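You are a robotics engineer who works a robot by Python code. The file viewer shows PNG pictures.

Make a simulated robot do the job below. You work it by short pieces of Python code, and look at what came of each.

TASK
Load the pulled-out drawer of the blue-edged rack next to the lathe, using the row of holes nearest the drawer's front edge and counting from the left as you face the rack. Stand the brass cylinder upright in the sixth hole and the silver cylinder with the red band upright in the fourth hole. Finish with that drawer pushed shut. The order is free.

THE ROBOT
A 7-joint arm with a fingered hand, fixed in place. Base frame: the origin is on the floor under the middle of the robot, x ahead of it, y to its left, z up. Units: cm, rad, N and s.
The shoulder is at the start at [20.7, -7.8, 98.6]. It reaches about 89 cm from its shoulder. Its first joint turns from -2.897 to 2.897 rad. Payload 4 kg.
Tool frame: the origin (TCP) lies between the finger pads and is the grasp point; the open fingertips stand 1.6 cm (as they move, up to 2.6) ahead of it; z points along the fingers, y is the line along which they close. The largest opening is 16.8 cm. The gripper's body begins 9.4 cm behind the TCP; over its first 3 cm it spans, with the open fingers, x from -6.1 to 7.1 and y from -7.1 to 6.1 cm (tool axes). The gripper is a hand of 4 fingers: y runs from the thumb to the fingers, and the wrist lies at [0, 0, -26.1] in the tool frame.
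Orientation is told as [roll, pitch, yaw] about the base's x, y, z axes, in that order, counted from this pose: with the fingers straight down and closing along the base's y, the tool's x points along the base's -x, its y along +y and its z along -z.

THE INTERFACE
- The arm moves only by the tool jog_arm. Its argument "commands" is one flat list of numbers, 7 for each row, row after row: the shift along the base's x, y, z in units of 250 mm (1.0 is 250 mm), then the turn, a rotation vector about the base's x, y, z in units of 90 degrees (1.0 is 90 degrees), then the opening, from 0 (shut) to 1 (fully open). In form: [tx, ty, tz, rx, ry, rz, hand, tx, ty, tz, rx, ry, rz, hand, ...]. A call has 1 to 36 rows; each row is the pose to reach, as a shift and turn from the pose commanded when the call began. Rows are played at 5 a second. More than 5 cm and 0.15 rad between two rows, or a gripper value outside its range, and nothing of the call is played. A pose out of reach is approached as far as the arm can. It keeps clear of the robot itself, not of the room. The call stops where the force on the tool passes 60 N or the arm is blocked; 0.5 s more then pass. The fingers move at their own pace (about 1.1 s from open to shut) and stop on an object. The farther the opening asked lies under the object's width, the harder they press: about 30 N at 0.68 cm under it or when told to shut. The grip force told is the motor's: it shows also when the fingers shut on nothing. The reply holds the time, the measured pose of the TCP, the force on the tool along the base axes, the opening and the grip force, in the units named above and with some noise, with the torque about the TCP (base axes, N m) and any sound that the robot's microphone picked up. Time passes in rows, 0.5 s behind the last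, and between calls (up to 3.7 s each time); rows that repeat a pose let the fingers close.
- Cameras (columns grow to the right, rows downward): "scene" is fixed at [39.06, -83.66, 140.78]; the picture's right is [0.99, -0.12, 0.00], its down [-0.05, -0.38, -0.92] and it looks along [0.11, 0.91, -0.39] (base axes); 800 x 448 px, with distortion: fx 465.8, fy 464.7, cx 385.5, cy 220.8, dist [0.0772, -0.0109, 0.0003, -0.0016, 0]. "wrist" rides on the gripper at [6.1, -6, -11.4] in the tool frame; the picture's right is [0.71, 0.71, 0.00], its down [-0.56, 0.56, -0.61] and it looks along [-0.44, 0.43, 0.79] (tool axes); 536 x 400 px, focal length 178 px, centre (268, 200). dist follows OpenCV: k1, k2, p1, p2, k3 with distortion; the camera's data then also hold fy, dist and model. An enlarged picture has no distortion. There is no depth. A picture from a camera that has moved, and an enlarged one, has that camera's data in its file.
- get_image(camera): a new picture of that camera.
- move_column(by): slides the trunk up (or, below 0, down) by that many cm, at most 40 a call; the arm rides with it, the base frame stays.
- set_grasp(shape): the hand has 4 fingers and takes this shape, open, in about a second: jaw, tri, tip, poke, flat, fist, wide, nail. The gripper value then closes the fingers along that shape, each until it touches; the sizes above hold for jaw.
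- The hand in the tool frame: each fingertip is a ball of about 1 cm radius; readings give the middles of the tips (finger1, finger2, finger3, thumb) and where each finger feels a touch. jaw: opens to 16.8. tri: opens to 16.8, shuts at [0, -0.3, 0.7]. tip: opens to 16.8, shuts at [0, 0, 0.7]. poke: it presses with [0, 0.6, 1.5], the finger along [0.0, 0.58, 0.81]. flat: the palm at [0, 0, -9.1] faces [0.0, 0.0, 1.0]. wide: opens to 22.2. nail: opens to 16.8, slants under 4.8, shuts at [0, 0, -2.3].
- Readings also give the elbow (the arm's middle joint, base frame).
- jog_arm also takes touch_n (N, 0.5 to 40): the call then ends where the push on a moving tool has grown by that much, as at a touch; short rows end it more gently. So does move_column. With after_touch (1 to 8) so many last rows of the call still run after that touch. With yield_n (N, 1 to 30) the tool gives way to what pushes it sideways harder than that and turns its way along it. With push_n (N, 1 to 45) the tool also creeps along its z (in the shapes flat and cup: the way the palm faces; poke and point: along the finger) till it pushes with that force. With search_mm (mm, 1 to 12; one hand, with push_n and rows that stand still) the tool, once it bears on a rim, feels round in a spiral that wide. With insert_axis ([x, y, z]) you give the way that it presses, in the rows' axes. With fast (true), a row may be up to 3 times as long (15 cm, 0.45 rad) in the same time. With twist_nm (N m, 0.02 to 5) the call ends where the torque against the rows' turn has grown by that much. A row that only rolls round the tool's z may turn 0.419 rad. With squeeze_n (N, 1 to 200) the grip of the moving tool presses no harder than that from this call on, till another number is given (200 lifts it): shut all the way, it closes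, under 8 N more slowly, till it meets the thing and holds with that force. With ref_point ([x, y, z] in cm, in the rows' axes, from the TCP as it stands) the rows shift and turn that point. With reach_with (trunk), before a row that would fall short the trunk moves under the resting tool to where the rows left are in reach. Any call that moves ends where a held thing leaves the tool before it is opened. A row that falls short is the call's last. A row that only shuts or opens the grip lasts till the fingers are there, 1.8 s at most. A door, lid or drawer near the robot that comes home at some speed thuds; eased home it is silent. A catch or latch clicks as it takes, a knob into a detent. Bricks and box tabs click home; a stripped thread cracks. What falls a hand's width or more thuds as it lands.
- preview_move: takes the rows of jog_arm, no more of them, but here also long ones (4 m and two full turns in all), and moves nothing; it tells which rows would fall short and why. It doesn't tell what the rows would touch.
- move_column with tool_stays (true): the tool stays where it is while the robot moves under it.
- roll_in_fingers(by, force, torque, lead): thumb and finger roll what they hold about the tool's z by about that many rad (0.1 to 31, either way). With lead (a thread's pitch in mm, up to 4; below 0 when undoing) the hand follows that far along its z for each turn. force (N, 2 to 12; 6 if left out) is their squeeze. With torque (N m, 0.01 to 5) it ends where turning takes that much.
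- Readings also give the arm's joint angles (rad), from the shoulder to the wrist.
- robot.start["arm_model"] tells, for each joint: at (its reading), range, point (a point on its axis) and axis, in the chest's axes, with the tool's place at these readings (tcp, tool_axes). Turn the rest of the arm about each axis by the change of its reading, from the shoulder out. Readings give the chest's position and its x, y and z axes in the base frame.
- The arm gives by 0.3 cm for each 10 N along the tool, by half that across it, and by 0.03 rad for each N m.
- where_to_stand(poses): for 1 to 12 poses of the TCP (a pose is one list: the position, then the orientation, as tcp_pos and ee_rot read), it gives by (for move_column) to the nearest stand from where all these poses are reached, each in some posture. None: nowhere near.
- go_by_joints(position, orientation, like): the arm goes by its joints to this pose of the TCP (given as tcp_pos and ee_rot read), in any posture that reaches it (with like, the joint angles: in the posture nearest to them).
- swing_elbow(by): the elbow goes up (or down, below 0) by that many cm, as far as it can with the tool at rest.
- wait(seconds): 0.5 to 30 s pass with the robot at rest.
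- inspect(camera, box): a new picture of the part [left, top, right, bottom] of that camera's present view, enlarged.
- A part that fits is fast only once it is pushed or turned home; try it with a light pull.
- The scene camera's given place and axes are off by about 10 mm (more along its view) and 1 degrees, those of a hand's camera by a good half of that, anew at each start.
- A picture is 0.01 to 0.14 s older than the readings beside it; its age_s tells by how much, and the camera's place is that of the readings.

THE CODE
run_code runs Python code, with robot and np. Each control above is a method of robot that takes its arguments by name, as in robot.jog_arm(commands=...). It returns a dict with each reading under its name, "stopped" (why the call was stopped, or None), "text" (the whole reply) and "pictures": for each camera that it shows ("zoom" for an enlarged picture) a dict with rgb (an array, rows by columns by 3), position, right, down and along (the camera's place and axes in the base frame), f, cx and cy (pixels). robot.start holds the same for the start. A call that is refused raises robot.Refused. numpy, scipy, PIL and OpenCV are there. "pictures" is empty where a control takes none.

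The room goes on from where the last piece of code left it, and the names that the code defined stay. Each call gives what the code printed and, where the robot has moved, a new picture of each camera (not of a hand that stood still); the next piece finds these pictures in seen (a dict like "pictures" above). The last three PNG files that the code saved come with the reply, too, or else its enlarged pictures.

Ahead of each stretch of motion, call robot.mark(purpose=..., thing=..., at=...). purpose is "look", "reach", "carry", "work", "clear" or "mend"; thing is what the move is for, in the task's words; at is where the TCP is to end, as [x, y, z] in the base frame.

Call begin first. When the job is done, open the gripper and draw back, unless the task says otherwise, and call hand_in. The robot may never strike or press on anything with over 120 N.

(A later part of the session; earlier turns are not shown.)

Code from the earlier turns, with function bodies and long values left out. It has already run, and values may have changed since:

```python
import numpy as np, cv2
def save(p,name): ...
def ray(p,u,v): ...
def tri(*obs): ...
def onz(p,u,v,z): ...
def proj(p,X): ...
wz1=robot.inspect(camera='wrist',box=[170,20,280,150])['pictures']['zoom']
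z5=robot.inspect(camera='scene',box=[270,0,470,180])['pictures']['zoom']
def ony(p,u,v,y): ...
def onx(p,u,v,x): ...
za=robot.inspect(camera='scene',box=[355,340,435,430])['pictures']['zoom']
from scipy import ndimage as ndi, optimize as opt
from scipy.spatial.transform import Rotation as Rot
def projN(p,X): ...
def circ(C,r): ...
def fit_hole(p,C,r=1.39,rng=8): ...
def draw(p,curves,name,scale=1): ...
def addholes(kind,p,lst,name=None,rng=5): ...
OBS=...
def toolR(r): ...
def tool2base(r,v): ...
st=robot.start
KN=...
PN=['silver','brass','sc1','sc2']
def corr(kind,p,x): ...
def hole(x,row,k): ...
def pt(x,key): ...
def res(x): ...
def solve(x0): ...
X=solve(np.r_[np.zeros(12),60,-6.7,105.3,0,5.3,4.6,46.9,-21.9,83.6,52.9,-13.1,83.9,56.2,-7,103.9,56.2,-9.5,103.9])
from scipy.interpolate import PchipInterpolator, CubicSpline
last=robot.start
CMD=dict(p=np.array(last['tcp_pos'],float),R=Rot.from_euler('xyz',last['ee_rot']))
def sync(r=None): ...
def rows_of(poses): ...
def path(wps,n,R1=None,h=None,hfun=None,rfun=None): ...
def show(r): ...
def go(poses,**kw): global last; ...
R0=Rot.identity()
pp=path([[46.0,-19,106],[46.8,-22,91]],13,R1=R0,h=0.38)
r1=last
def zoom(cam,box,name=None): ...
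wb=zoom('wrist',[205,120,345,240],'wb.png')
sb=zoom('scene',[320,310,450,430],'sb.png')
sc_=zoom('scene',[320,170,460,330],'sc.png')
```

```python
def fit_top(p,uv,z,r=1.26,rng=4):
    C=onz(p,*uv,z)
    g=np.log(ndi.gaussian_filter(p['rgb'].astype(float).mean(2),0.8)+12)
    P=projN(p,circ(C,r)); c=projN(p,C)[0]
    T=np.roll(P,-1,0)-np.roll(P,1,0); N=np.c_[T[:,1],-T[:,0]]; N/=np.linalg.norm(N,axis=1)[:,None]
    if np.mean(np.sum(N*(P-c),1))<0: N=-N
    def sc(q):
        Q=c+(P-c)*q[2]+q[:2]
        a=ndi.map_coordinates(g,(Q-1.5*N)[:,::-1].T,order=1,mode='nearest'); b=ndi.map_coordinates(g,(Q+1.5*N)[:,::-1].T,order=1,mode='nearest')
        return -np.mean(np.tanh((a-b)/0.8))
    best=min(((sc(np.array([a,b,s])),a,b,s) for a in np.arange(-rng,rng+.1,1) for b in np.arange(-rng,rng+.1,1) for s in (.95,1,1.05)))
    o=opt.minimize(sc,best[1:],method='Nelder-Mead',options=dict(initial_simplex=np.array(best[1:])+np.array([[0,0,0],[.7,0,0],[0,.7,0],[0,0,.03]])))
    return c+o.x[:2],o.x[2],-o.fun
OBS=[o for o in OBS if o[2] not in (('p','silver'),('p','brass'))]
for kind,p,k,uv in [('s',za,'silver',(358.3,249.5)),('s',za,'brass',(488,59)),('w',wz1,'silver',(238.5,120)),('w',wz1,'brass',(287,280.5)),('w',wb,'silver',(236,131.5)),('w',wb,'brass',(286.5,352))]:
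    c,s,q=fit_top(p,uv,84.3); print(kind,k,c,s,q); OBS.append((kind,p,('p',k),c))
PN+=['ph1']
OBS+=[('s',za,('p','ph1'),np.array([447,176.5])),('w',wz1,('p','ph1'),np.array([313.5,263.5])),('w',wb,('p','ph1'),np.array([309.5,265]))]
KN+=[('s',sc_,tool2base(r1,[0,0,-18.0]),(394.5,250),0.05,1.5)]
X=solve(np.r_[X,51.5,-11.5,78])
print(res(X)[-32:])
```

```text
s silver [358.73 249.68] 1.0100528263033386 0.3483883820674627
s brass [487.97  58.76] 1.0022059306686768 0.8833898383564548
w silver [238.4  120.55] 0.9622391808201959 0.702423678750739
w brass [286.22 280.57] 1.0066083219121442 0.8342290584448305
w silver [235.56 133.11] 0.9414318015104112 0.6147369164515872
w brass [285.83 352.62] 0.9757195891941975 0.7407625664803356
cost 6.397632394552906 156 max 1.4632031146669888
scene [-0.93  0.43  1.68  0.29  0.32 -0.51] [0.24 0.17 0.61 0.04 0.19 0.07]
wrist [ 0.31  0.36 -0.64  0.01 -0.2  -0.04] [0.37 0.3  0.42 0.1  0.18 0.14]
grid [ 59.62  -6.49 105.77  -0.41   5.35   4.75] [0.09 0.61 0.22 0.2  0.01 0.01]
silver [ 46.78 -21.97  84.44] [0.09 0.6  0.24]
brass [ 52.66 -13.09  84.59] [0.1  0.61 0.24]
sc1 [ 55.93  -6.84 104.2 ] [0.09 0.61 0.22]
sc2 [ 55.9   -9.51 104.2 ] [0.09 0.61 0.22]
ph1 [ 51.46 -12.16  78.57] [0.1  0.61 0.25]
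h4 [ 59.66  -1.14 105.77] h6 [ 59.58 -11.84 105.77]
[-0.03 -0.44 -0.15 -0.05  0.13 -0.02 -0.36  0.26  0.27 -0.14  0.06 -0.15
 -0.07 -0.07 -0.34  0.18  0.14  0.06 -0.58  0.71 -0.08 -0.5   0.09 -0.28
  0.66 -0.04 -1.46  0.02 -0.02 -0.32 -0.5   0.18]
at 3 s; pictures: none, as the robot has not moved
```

```python
def sph(p,C,r=1.0,n=36):
    d=C-p['position']; D=np.linalg.norm(d); d/=D
    a=np.cross(d,[0.3,0.2,1]); a/=np.linalg.norm(a); b=np.cross(d,a)
    t=np.linspace(0,2*np.pi,n,endpoint=False)
    rr=r*D/np.sqrt(D*D-r*r)
    return projN(p,C+rr*(np.outer(np.cos(t),a)+np.outer(np.sin(t),b)))
T1=[tool2base(r1,t) for t in [[4.13,0,.7],[0,4.13,.7],[-4.13,0,.7],[0,-4.13,.7]]]
wc=zoom('wrist',[185,115,345,265])
c=corr('w',wc,X); draw(wc,[sph(c,t) for t in T1]+[projN(c,T1)],'f1.png',2)
c=corr('s',sb,X); draw(sb,[sph(c,t) for t in T1]+[projN(c,T1)],'f2.png',2)
print(projN(wc,T1),projN(corr('w',wc,X),T1))
T0=[tool2base(st,t) for t in [[9.3,0,.7],[0,9.3,.7],[-9.3,0,.7],[0,-9.3,.7]]]
c=corr('s',z5,X); draw(z5,[sph(c,t) for t in T0]+[projN(c,T0)],'f3.png',2)
```

```text
[[386.07 122.04]
 [361.87 277.01]
 [194.35 276.66]
 [172.17 121.57]] [[371.86 114.55]
 [351.79 265.37]
 [190.54 264.87]
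 [168.12 114.11]]
at 3 s; pictures: f1.png, f2.png, f3.png
```

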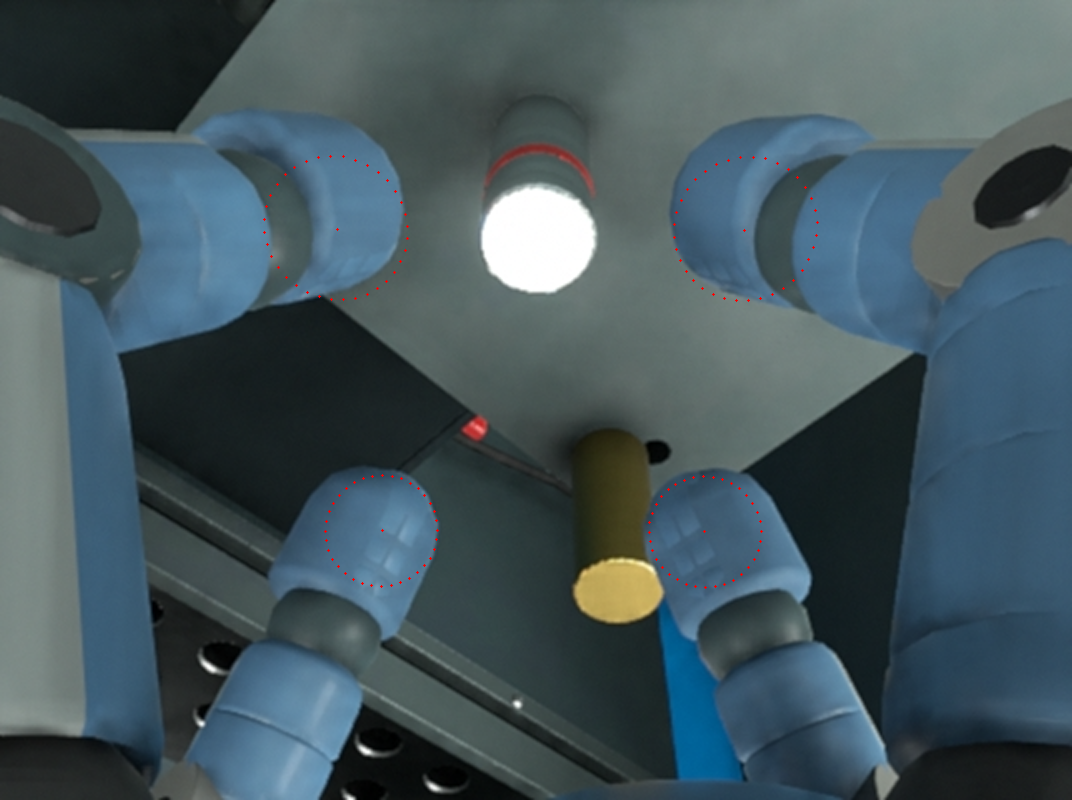

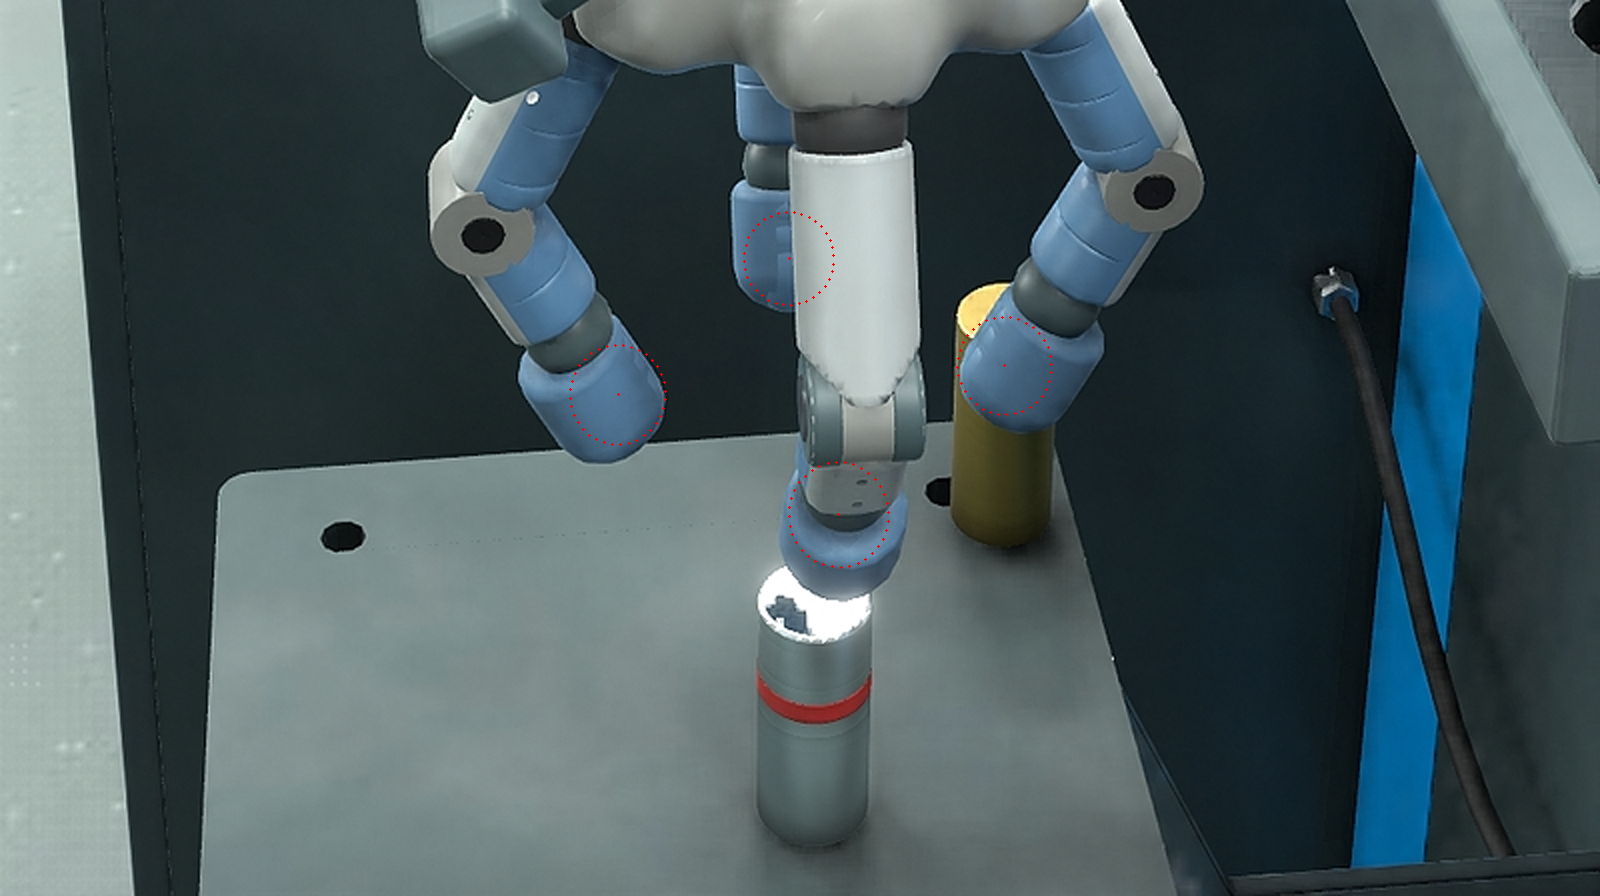

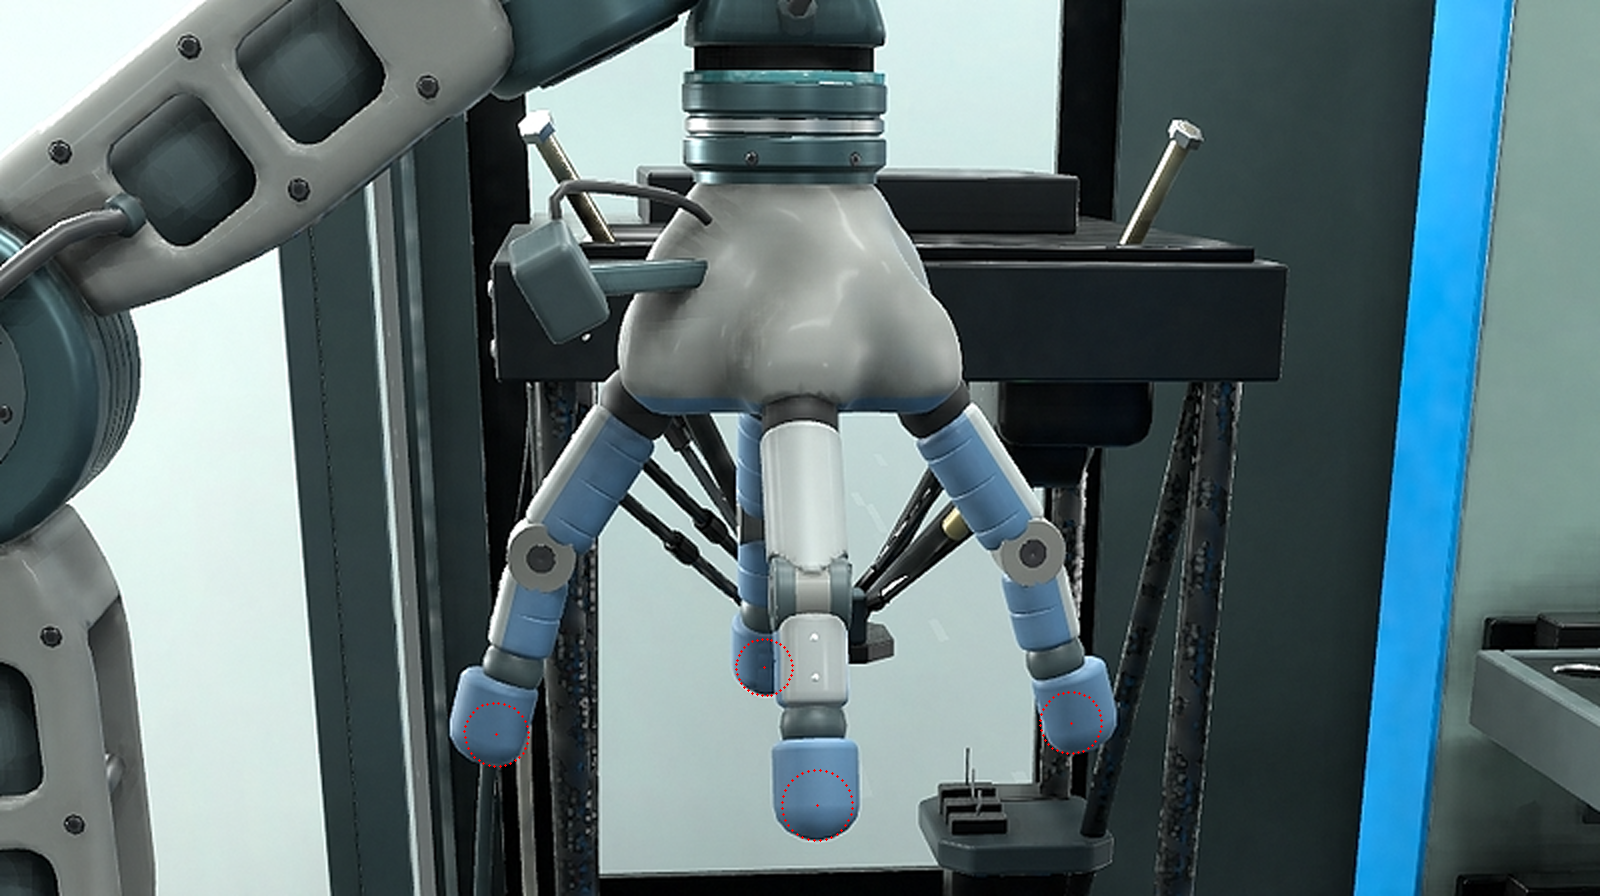

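```python
c=corr('w',wc,X); U=projN(c,T1)
for t,u,o in zip(T1,U,[(-1.5,-4),(0,-2),(-1.5,-2),(-2.5,-4)]): KN.append(('w',wc,t,u+np.array(o),0.1,0.25))
X=solve(X)
sv=pt(X,('p','silver')).copy()
robot.mark(purpose='reach',thing='silver cylinder with the red band',at=[float(sv[0]),float(sv[1]),83.6])
r=go(path([[sv[0]+0.05,sv[1]-0.05,83.6]],5,R1=R0,h=0.38))
r2=r
wd=zoom('wrist',[185,115,345,265]); sd_=zoom('scene',[335,340,445,440])
for kind,p,n in (('w',wd,'f1.png'),('s',sd_,'f2.png')):
    c=corr(kind,p,X); T=[tool2base(r,t) for t in r['fingertips']]
    draw(p,[sph(c,t) for t in T]+[projN(c,circ(sv,1.25))[::2]],n,2)
```

```text
cost 6.548018485930967 164 max 1.4803697661760458
scene [-0.95  0.4   1.78  0.28  0.33 -0.52] [0.23 0.12 0.16 0.04 0.18 0.07]
wrist [ 0.36  0.42 -0.58  0.02 -0.2  -0.03] [0.06 0.1  0.13 0.1  0.17 0.13]
grid [ 59.64  -6.41 105.76  -0.41   5.35   4.75] [0.06 0.11 0.13 0.19 0.01 0.01]
silver [ 46.8  -21.88  84.44] [0.06 0.1  0.15]
brass [ 52.68 -13.01  84.59] [0.07 0.11 0.15]
sc1 [ 55.94  -6.76 104.19] [0.07 0.12 0.13]
sc2 [ 55.92  -9.43 104.19] [0.06 0.11 0.13]
ph1 [ 51.48 -12.08  78.56] [0.07 0.12 0.17]
h4 [ 59.67  -1.06 105.76] h6 [ 59.6  -11.76 105.76]
time_s: 4.4
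tcp_pos: [47.01, -21.84, 83.59]
ee_rot: [0.002, 0.0, -0.001]
contact_force: [0.6, 0.1, -0.2]
torque: [-0.01, -0.01, -0.02]
gripper_width: 6.31
grip_force: 0.2
shape: jaw
fingertips: [[4.16, -0.04, 0.72], [-0.06, 4.1, 0.65], [-4.11, 0.04, 0.75], [0.06, -4.13, 0.68]]
joint angles: [0.822, -0.504, 0.3, 2.203, -0.002, 0.637, -1.887]
elbow: [28.1, -15.63, 130.36]
joints allow a turn about the tool's z of: [5.236, -1.222]
trunk travel left (down, up): [-55.0, 4.0]
chest position: [0.02, -0.03, 106.53]
chest axes: [[1.0, 0.0, -0.0001], [0.0, 1.0, 0.0001], [0.0001, -0.0001, 1.0]]
at 4 s; pictures: scene, wrist, f1.png, f2.png
```

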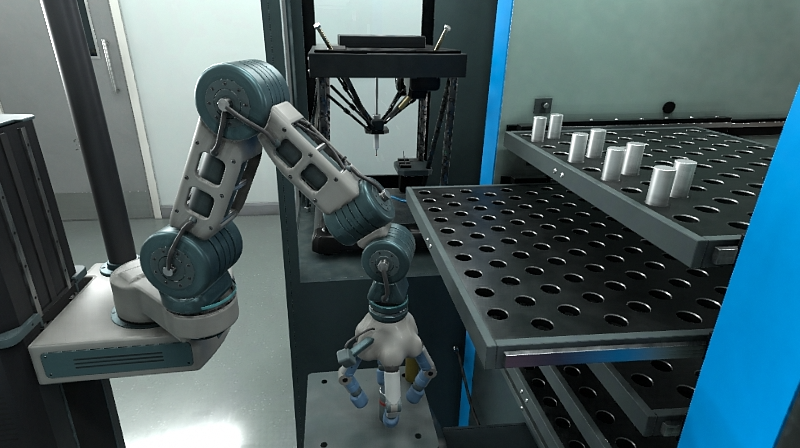

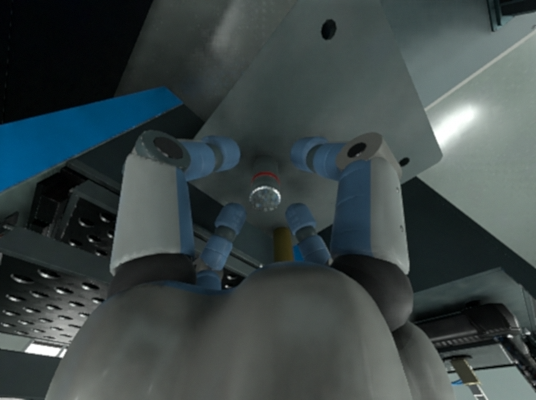

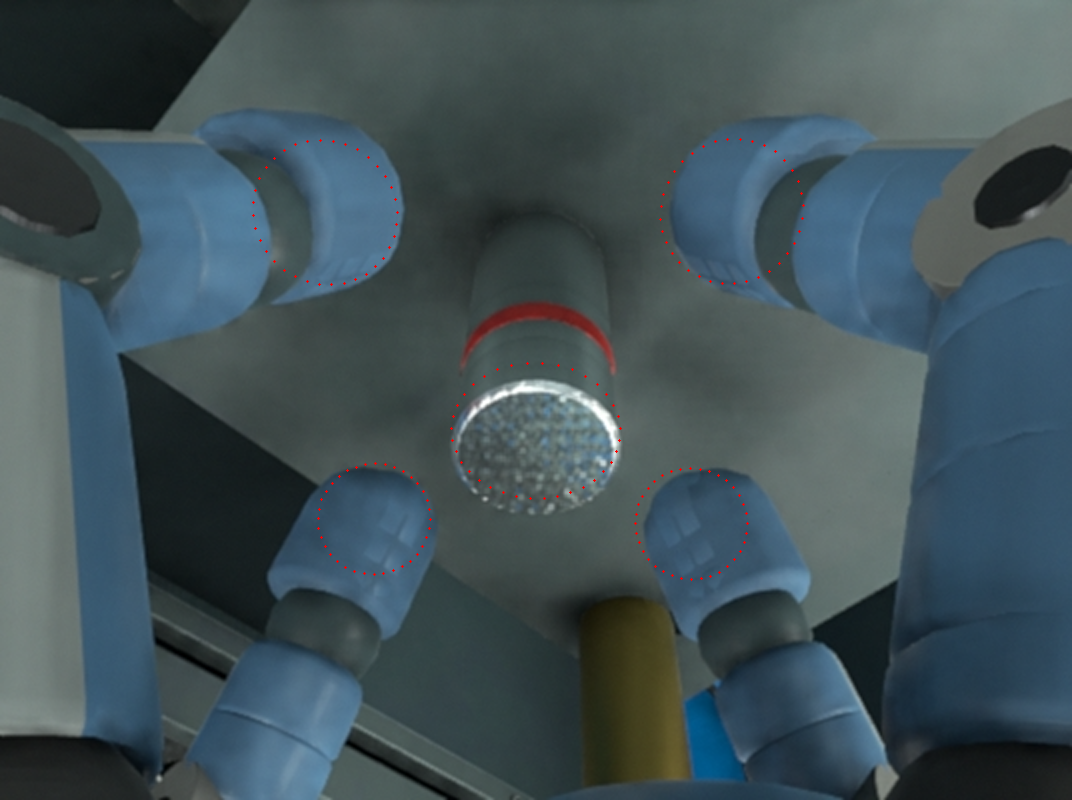

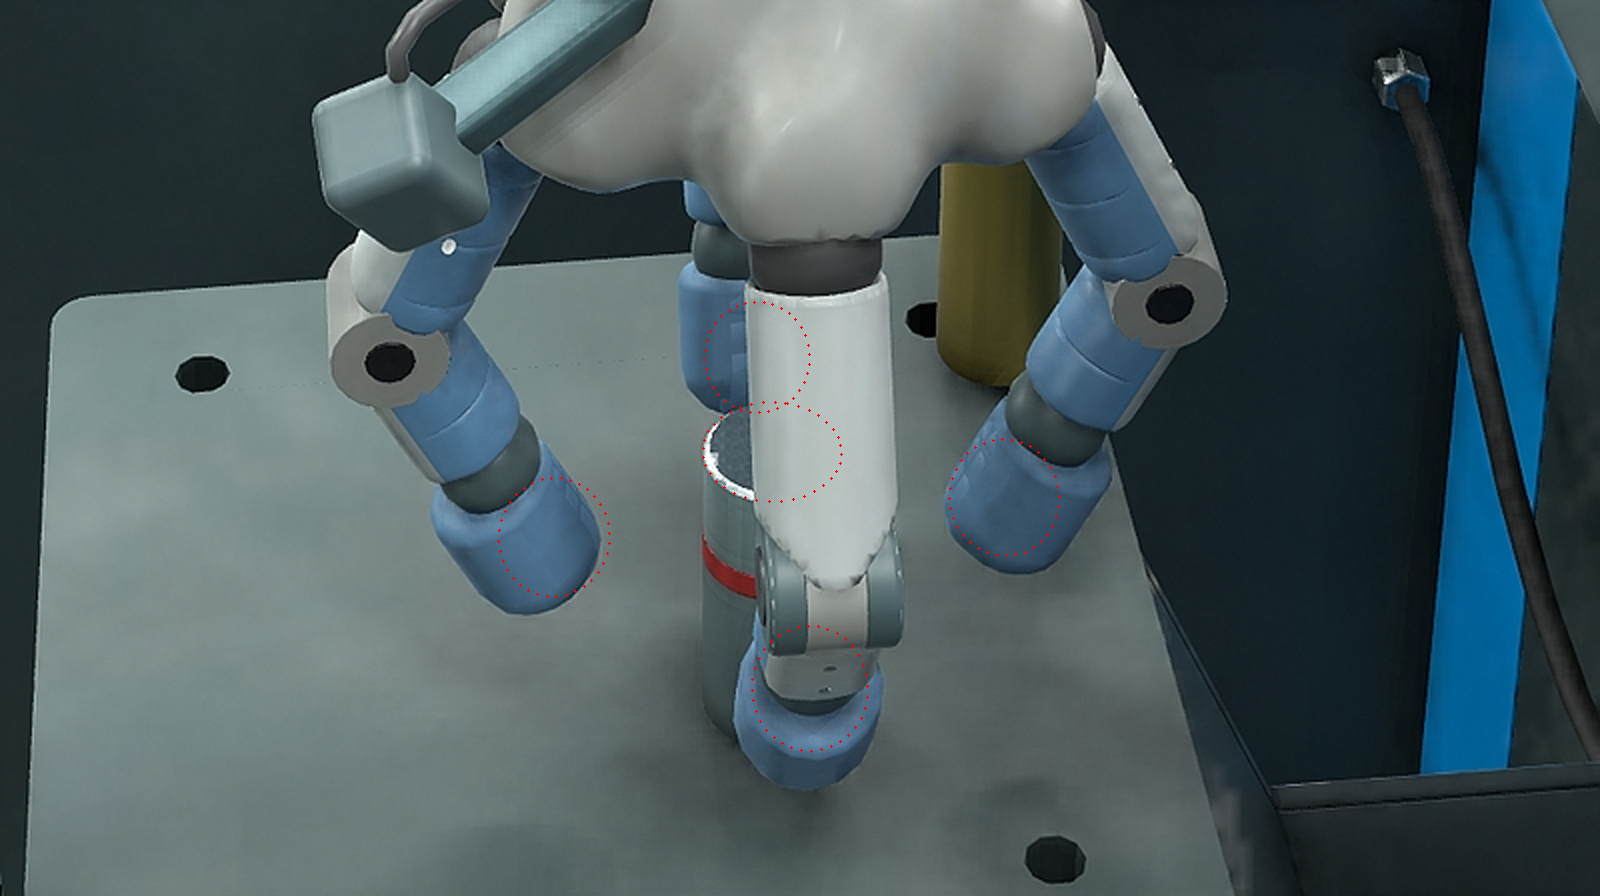

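```python
for i in range(3):
    g=robot.get_image(camera='wrist'); print(g.keys(), g.get('tcp_pos'), g['pictures']['wrist']['position'])
r=go([(CMD['p'],CMD['R'],0.0)],squeeze_n=20)
r3=r
we=zoom('wrist',[205,125,325,245],'we.png'); se=zoom('scene',[345,360,435,440],'se.png')
```

```text
dict_keys(['stopped', 'text', 'taken', 'pictures']) None [ 40.92 -27.85  94.99]
dict_keys(['stopped', 'text', 'taken', 'pictures']) None [ 40.92 -27.85  94.99]
dict_keys(['stopped', 'text', 'taken', 'pictures']) None [ 40.92 -27.85  94.99]
time_s: 6.6
tcp_pos: [47.01, -21.83, 83.59]
ee_rot: [0.001, -0.001, -0.001]
contact_force: [-0.4, -0.1, 0.9]
mean force: [0.09, 0.21, 0.26]
torque: [0.01, -0.01, -0.01]
gripper_width: 2.18
grip_force: 13.7
shape: jaw
fingertips: [[1.9, 0.04, 0.68], [-0.01, 1.84, 0.68], [-1.77, 0.1, 0.72], [-0.07, -2.02, 0.59]]
touch: [[1.32, 0.03, 0.74], [0.02, 1.03, 0.62], [-1.13, 0.0, 0.66], [-0.03, -1.28, 0.61]]
joint angles: [0.822, -0.504, 0.3, 2.204, -0.002, 0.635, -1.887]
elbow: [28.08, -15.73, 130.72]
joints allow a turn about the tool's z of: [5.236, -1.222]
trunk travel left (down, up): [-55.0, 4.0]
chest position: [0.02, -0.03, 106.53]
chest axes: [[1.0, 0.0, -0.0001], [0.0, 1.0, 0.0001], [0.0001, -0.0001, 1.0]]
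at 7 s; pictures: scene, wrist, we.png, se.png
```

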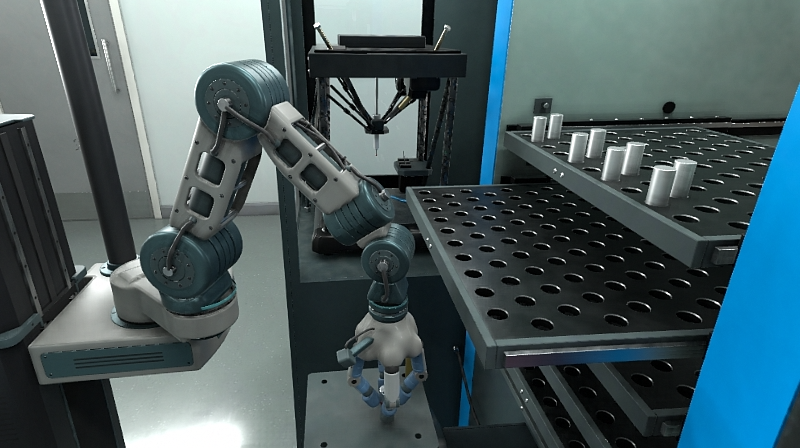

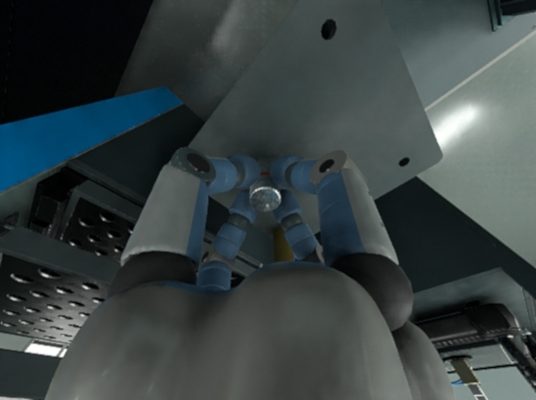

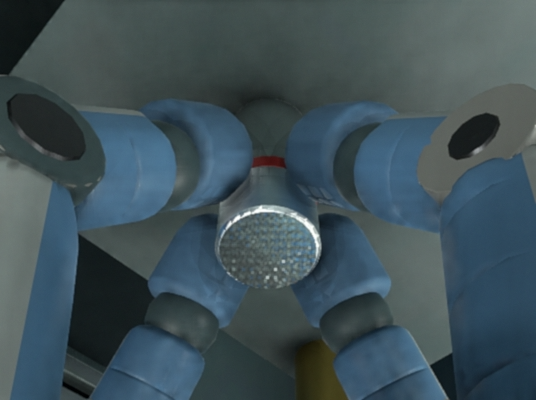

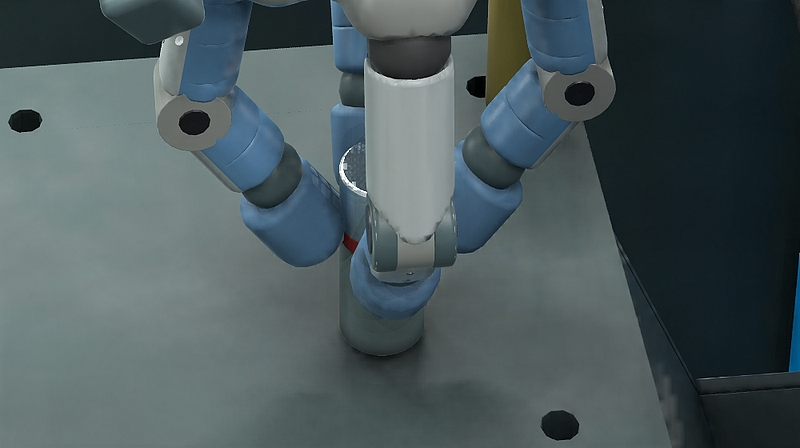

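```python
h4=hole(X,0,4)
robot.mark(purpose='carry',thing='silver cylinder with the red band',at=[float(h4[0]),float(h4[1]),109.6])
p0=CMD['p'].copy()
pp=path([[p0[0],p0[1],88.5],[47.5,-17,103],[51,-10,112.8],[57,-3.4,114.3],[h4[0],h4[1],112.3]],20,R1=R0,h=0.0)
print(np.array([p[0] for p in pp]))
r=go(pp); r4=r
wf=zoom('wrist',[205,105,325,225],'wf.png'); sf=zoom('scene',[405,170,495,240],'sf.png')
```

```text
[[ 46.85 -21.93  84.4 ]
 [ 46.85 -21.93  85.61]
 [ 46.85 -21.93  87.22]
 [ 46.85 -21.92  89.17]
 [ 46.88 -21.63  91.45]
 [ 46.95 -20.96  94.02]
 [ 47.07 -19.92  96.8 ]
 [ 47.24 -18.62  99.67]
 [ 47.46 -17.23 102.53]
 [ 47.86 -15.76 105.48]
 [ 48.65 -14.02 108.57]
 [ 49.71 -12.11 111.15]
 [ 50.88 -10.18 112.72]
 [ 52.37  -8.18 113.45]
 [ 54.22  -6.16 113.97]
 [ 55.95  -4.41 114.24]
 [ 57.32  -3.1  114.26]
 [ 58.37  -2.15 113.63]
 [ 59.16  -1.48 112.85]
 [ 59.67  -1.06 112.3 ]]
time_s: 11.0
tcp_pos: [59.87, -0.79, 112.26]
ee_rot: [0.001, 0.0, -0.001]
contact_force: [0.1, -0.2, -0.8]
torque: [0.02, -0.02, -0.01]
gripper_width: 2.16
grip_force: 20.3
shape: jaw
fingertips: [[1.9, 0.04, 0.68], [-0.02, 1.81, 0.6], [-1.77, 0.1, 0.72], [-0.07, -2.02, 0.59]]
touch: [[1.24, 0.02, 0.73], [0.04, 1.05, 0.56], [-1.2, 0.01, 0.71], [-0.03, -1.29, 0.59]]
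joint angles: [0.311, -0.421, 0.262, 1.175, -0.003, 1.703, -1.457]
elbow: [31.98, -3.58, 130.88]
joints allow a turn about the tool's z of: [4.712, -1.571]
trunk travel left (down, up): [-55.0, 4.0]
chest position: [0.02, -0.02, 106.53]
chest axes: [[1.0, 0.0, -0.0001], [0.0, 1.0, 0.0], [0.0001, 0.0, 1.0]]
at 11 s; pictures: scene, wrist, wf.png, sf.png
```

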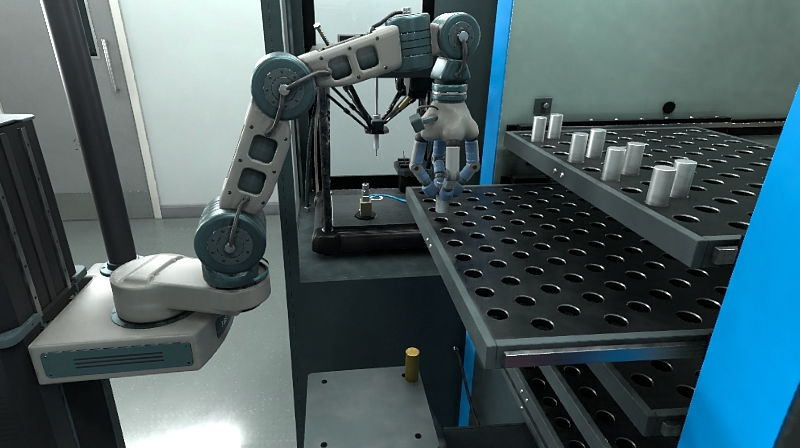

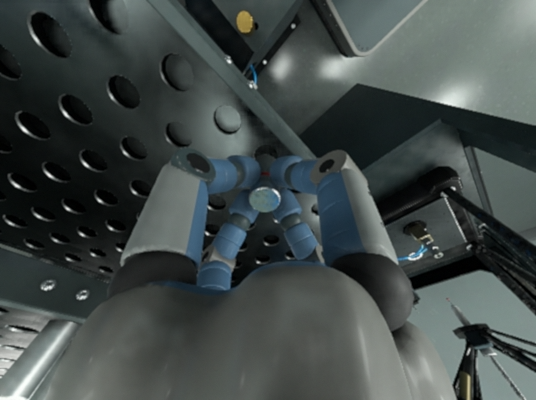

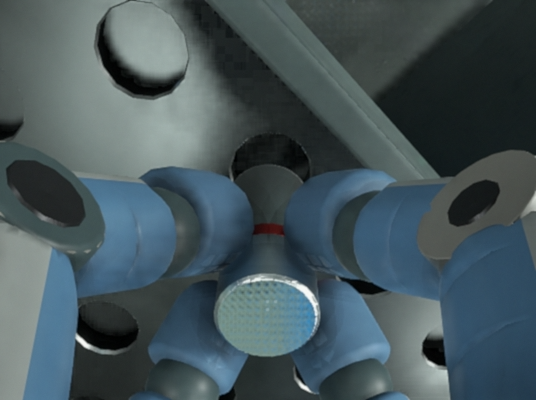

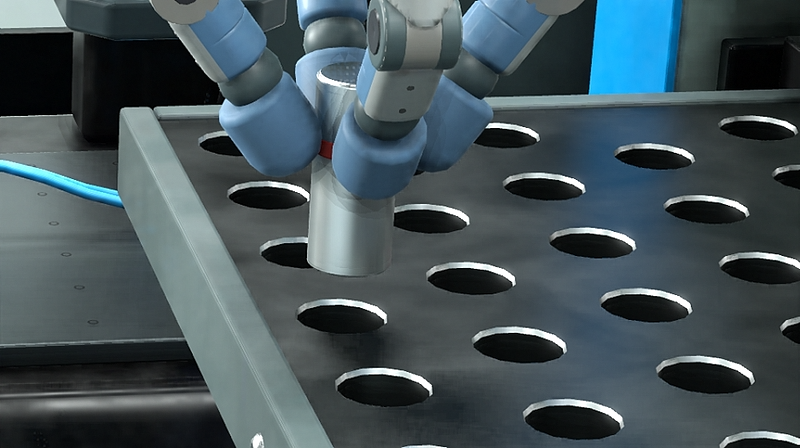

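```python
wg=zoom('wrist',[238,135,294,177],'wg.png'); sg=zoom('scene',[415,188,475,228],'sg.png')
cw=corr('w',wg,X); cs=corr('s',sg,X)
foot=ony(cs,*projN(cs,ony(corr('s',sf,X),349,261,-0.95))[0],-0.95); print('foot',foot,'h4',h4)
draw(wg,[projN(cw,circ(foot,1.25))[::2],projN(cw,circ(h4,1.39))],'f1.png',2)
draw(sg,[projN(cs,circ(foot,1.25))[::2],projN(cs,circ(h4,1.39))],'f2.png',2)
print(wg['f'],sg['f'])
```

```text
foot [ 59.87  -0.95 107.47] h4 [ 59.67  -1.06 105.76]
1693.5 5208.2
at 11 s; pictures: sg.png, f1.png, f2.png
```

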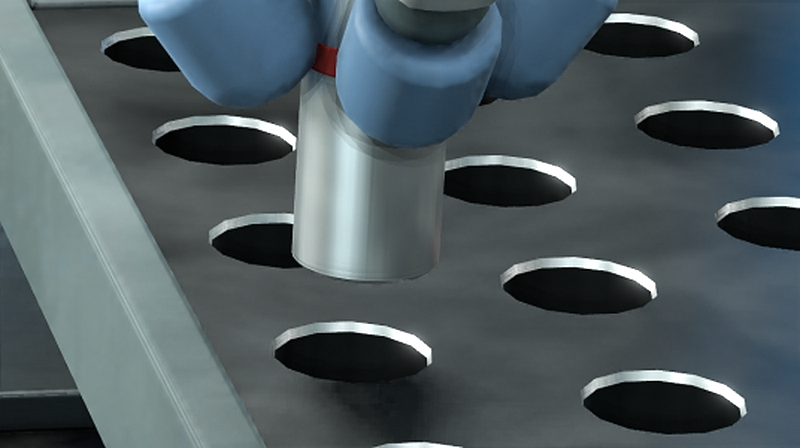

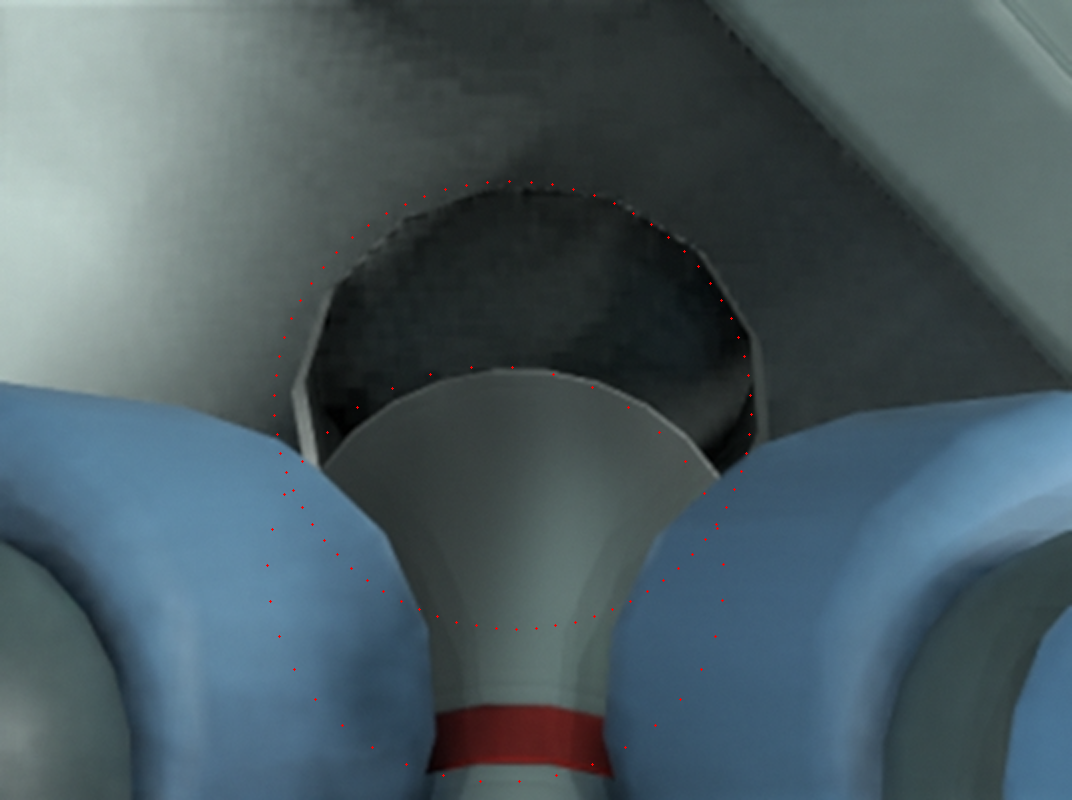

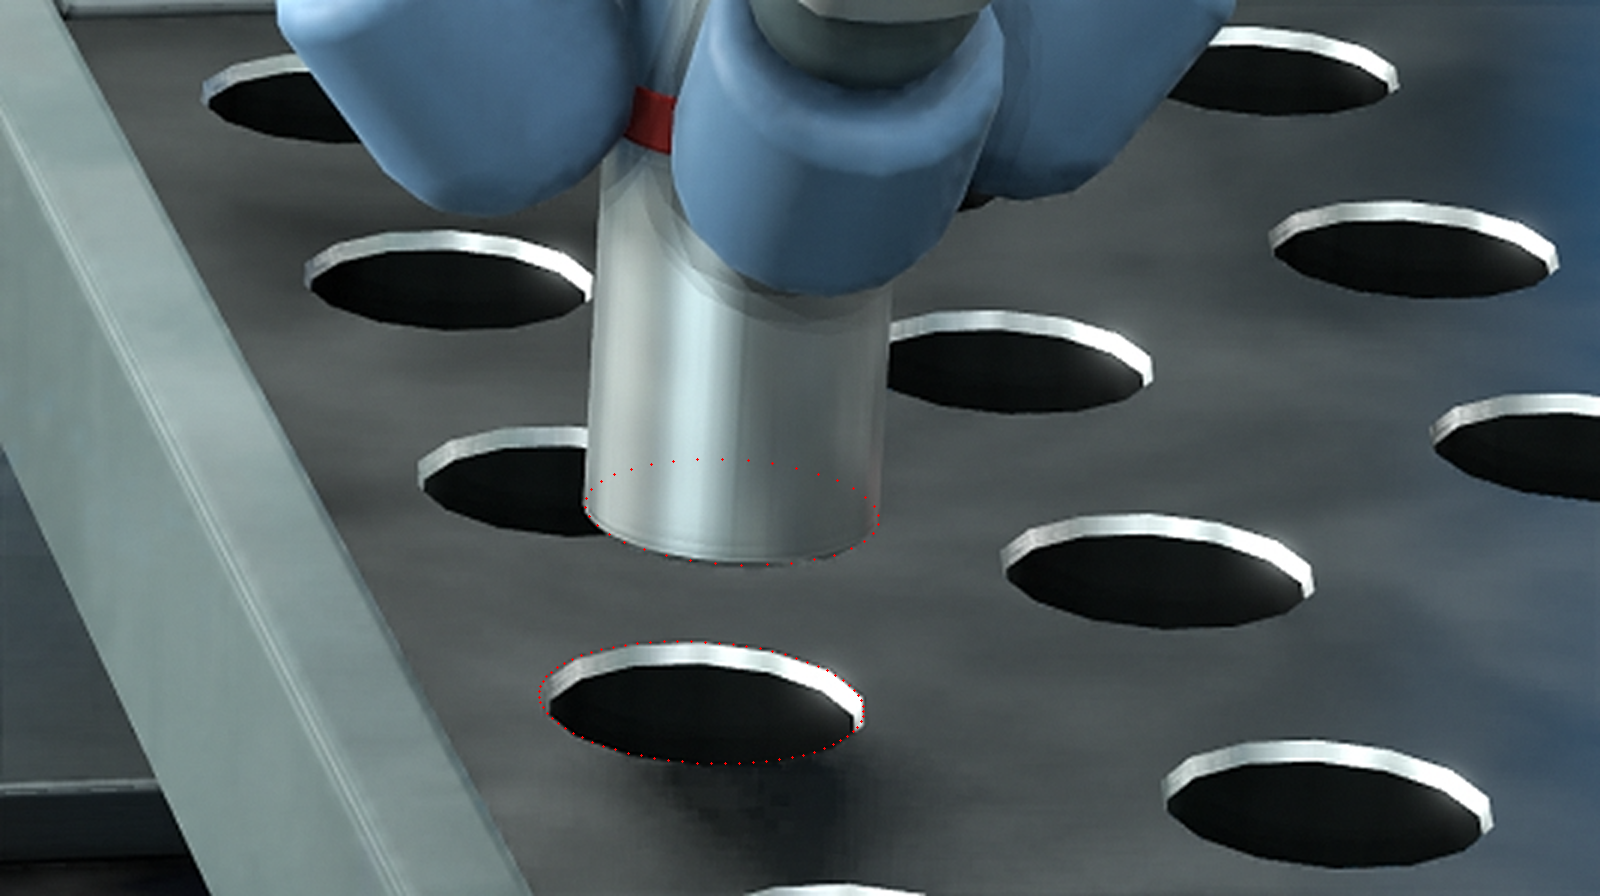

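```python
dW=np.array([17,4])/2
uvw=projN(cw,foot)[0]+np.array([25,0])/2-dW
uvs=projN(cs,foot)[0]+np.array([0.5,-1])
f3,e=tri((cw,*uvw),(cs,*uvs)); print(f3,e,f3-h4)
d=h4-f3
tgt=CMD['p']+np.array([d[0],d[1],d[2]+0.35])
r=go(path([tgt],3,h=0.0)); r5=r
wg=zoom('wrist',[238,140,294,182]); sg=zoom('scene',[415,188,475,228])
cw=corr('w',wg,X); cs=corr('s',sg,X)
foot=h4+[0,0,.35]
draw(wg,[projN(cw,circ(foot,1.25))[::2],projN(cw,circ(h4,1.39))],'f1.png',2)
draw(sg,[projN(cs,circ(foot,1.25))[::2],projN(cs,circ(h4,1.39))],'f2.png',2)
```

```text
[ 59.85  -0.94 107.48] [0.03, 0.03] [0.18 0.12 1.71]
time_s: 12.1
tcp_pos: [59.56, -1.1, 110.9]
ee_rot: [0.001, -0.001, -0.001]
contact_force: [0.7, 0.3, -1.1]
torque: [-0.05, 0.0, 0.03]
gripper_width: 2.16
grip_force: 20.4
shape: jaw
fingertips: [[1.9, 0.04, 0.68], [-0.02, 1.81, 0.6], [-1.77, 0.1, 0.72], [-0.07, -2.02, 0.59]]
touch: [[1.2, -0.01, 0.66], [0.06, 1.07, 0.63], [-1.21, 0.06, 0.68], [-0.04, -1.28, 0.64]]
joint angles: [0.326, -0.44, 0.241, 1.251, 0.0, 1.649, -1.456]
elbow: [31.22, -3.96, 131.19]
joints allow a turn about the tool's z of: [4.712, -1.571]
trunk travel left (down, up): [-55.0, 4.0]
chest position: [0.01, -0.02, 106.53]
chest axes: [[1.0, 0.0, 0.0], [0.0, 1.0, 0.0], [0.0, 0.0, 1.0]]
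at 12 s; pictures: scene, wrist, f1.png, f2.png
```

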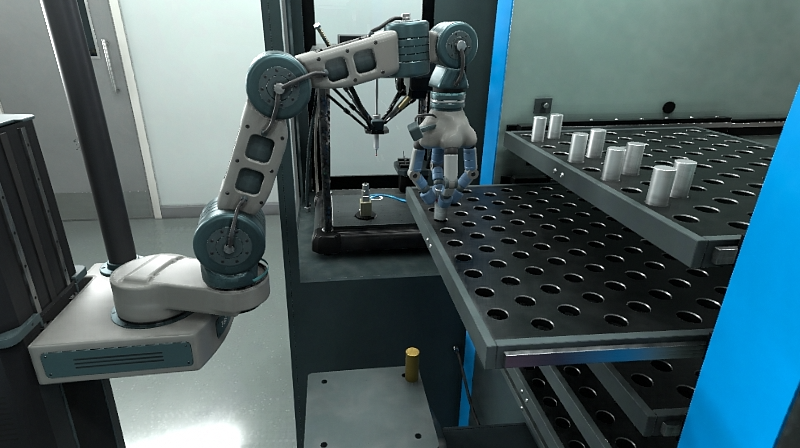

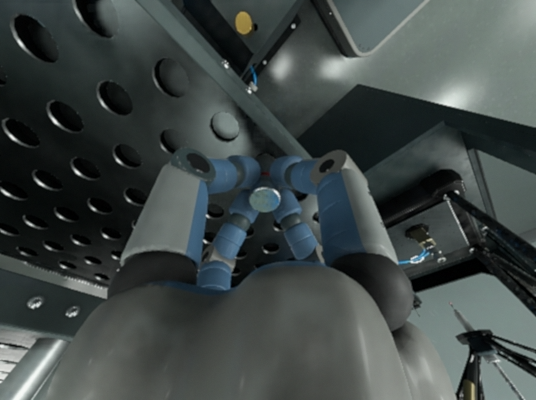

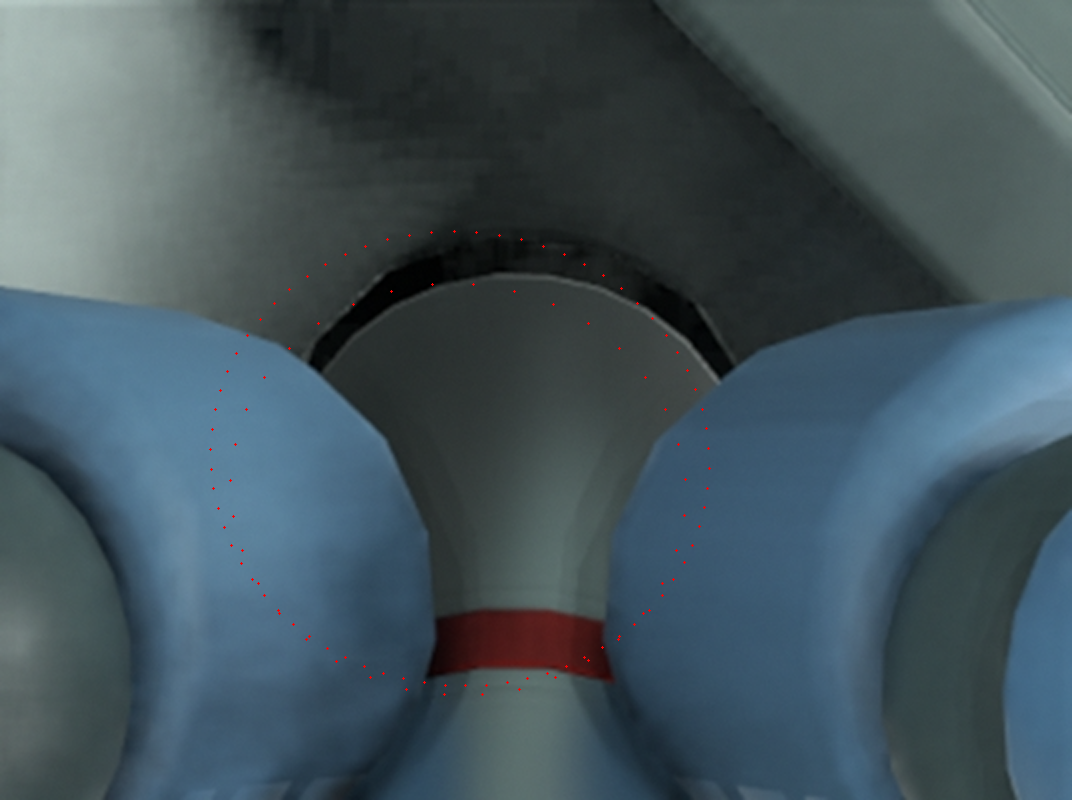

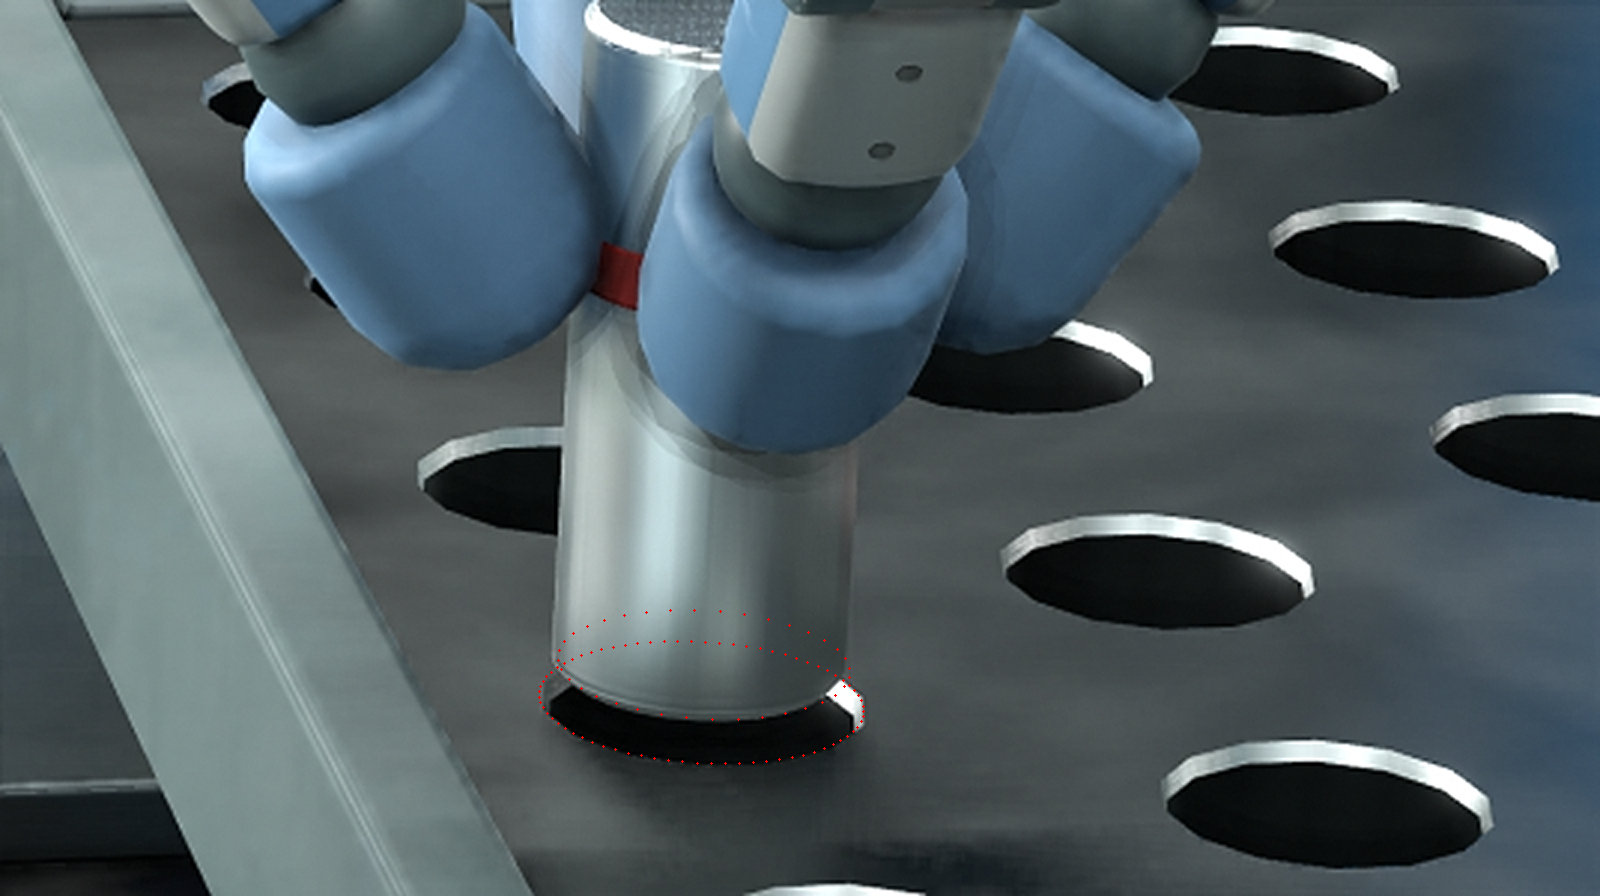

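```python
p0=CMD['p'].copy()
pp=[(p0+np.array([0.04,0.03,-dz]),CMD['R'],0.0) for dz in np.arange(0.25,2.76,0.25)]
r=go(pp,touch_n=4); r6=r
wg=zoom('wrist',[225,130,305,220],'wg.png'); sg=zoom('scene',[415,188,475,228],'sg.png')
```

```text
time_s: 14.3
tcp_pos: [59.47, -0.96, 109.5]
ee_rot: [0.001, -0.001, -0.001]
contact_force: [0.6, -0.2, 0.7]
torque: [0.01, 0.02, -0.01]
gripper_width: 2.16
grip_force: 19.8
shape: jaw
fingertips: [[1.85, 0.04, 0.61], [-0.02, 1.81, 0.6], [-1.77, 0.1, 0.72], [-0.07, -2.02, 0.59]]
touch: [[1.37, -0.01, 0.65], [-0.01, 1.13, 0.6], [-1.18, 0.02, 0.69], [0.01, -1.45, 0.61]]
joint angles: [0.337, -0.454, 0.232, 1.314, 0.0, 1.592, -1.452]
elbow: [31.3, -4.43, 131.18]
joints allow a turn about the tool's z of: [4.887, -1.745]
trunk travel left (down, up): [-55.0, 4.0]
chest position: [0.01, -0.02, 106.53]
chest axes: [[1.0, 0.0, 0.0], [0.0, 1.0, 0.0], [0.0, 0.0, 1.0]]
stopped in row 8: the force on the tool changed by as much as was asked; the commanded pose now lies on the row's line, as far along as the tool got
at 14 s; pictures: scene, wrist, wg.png, sg.png
```

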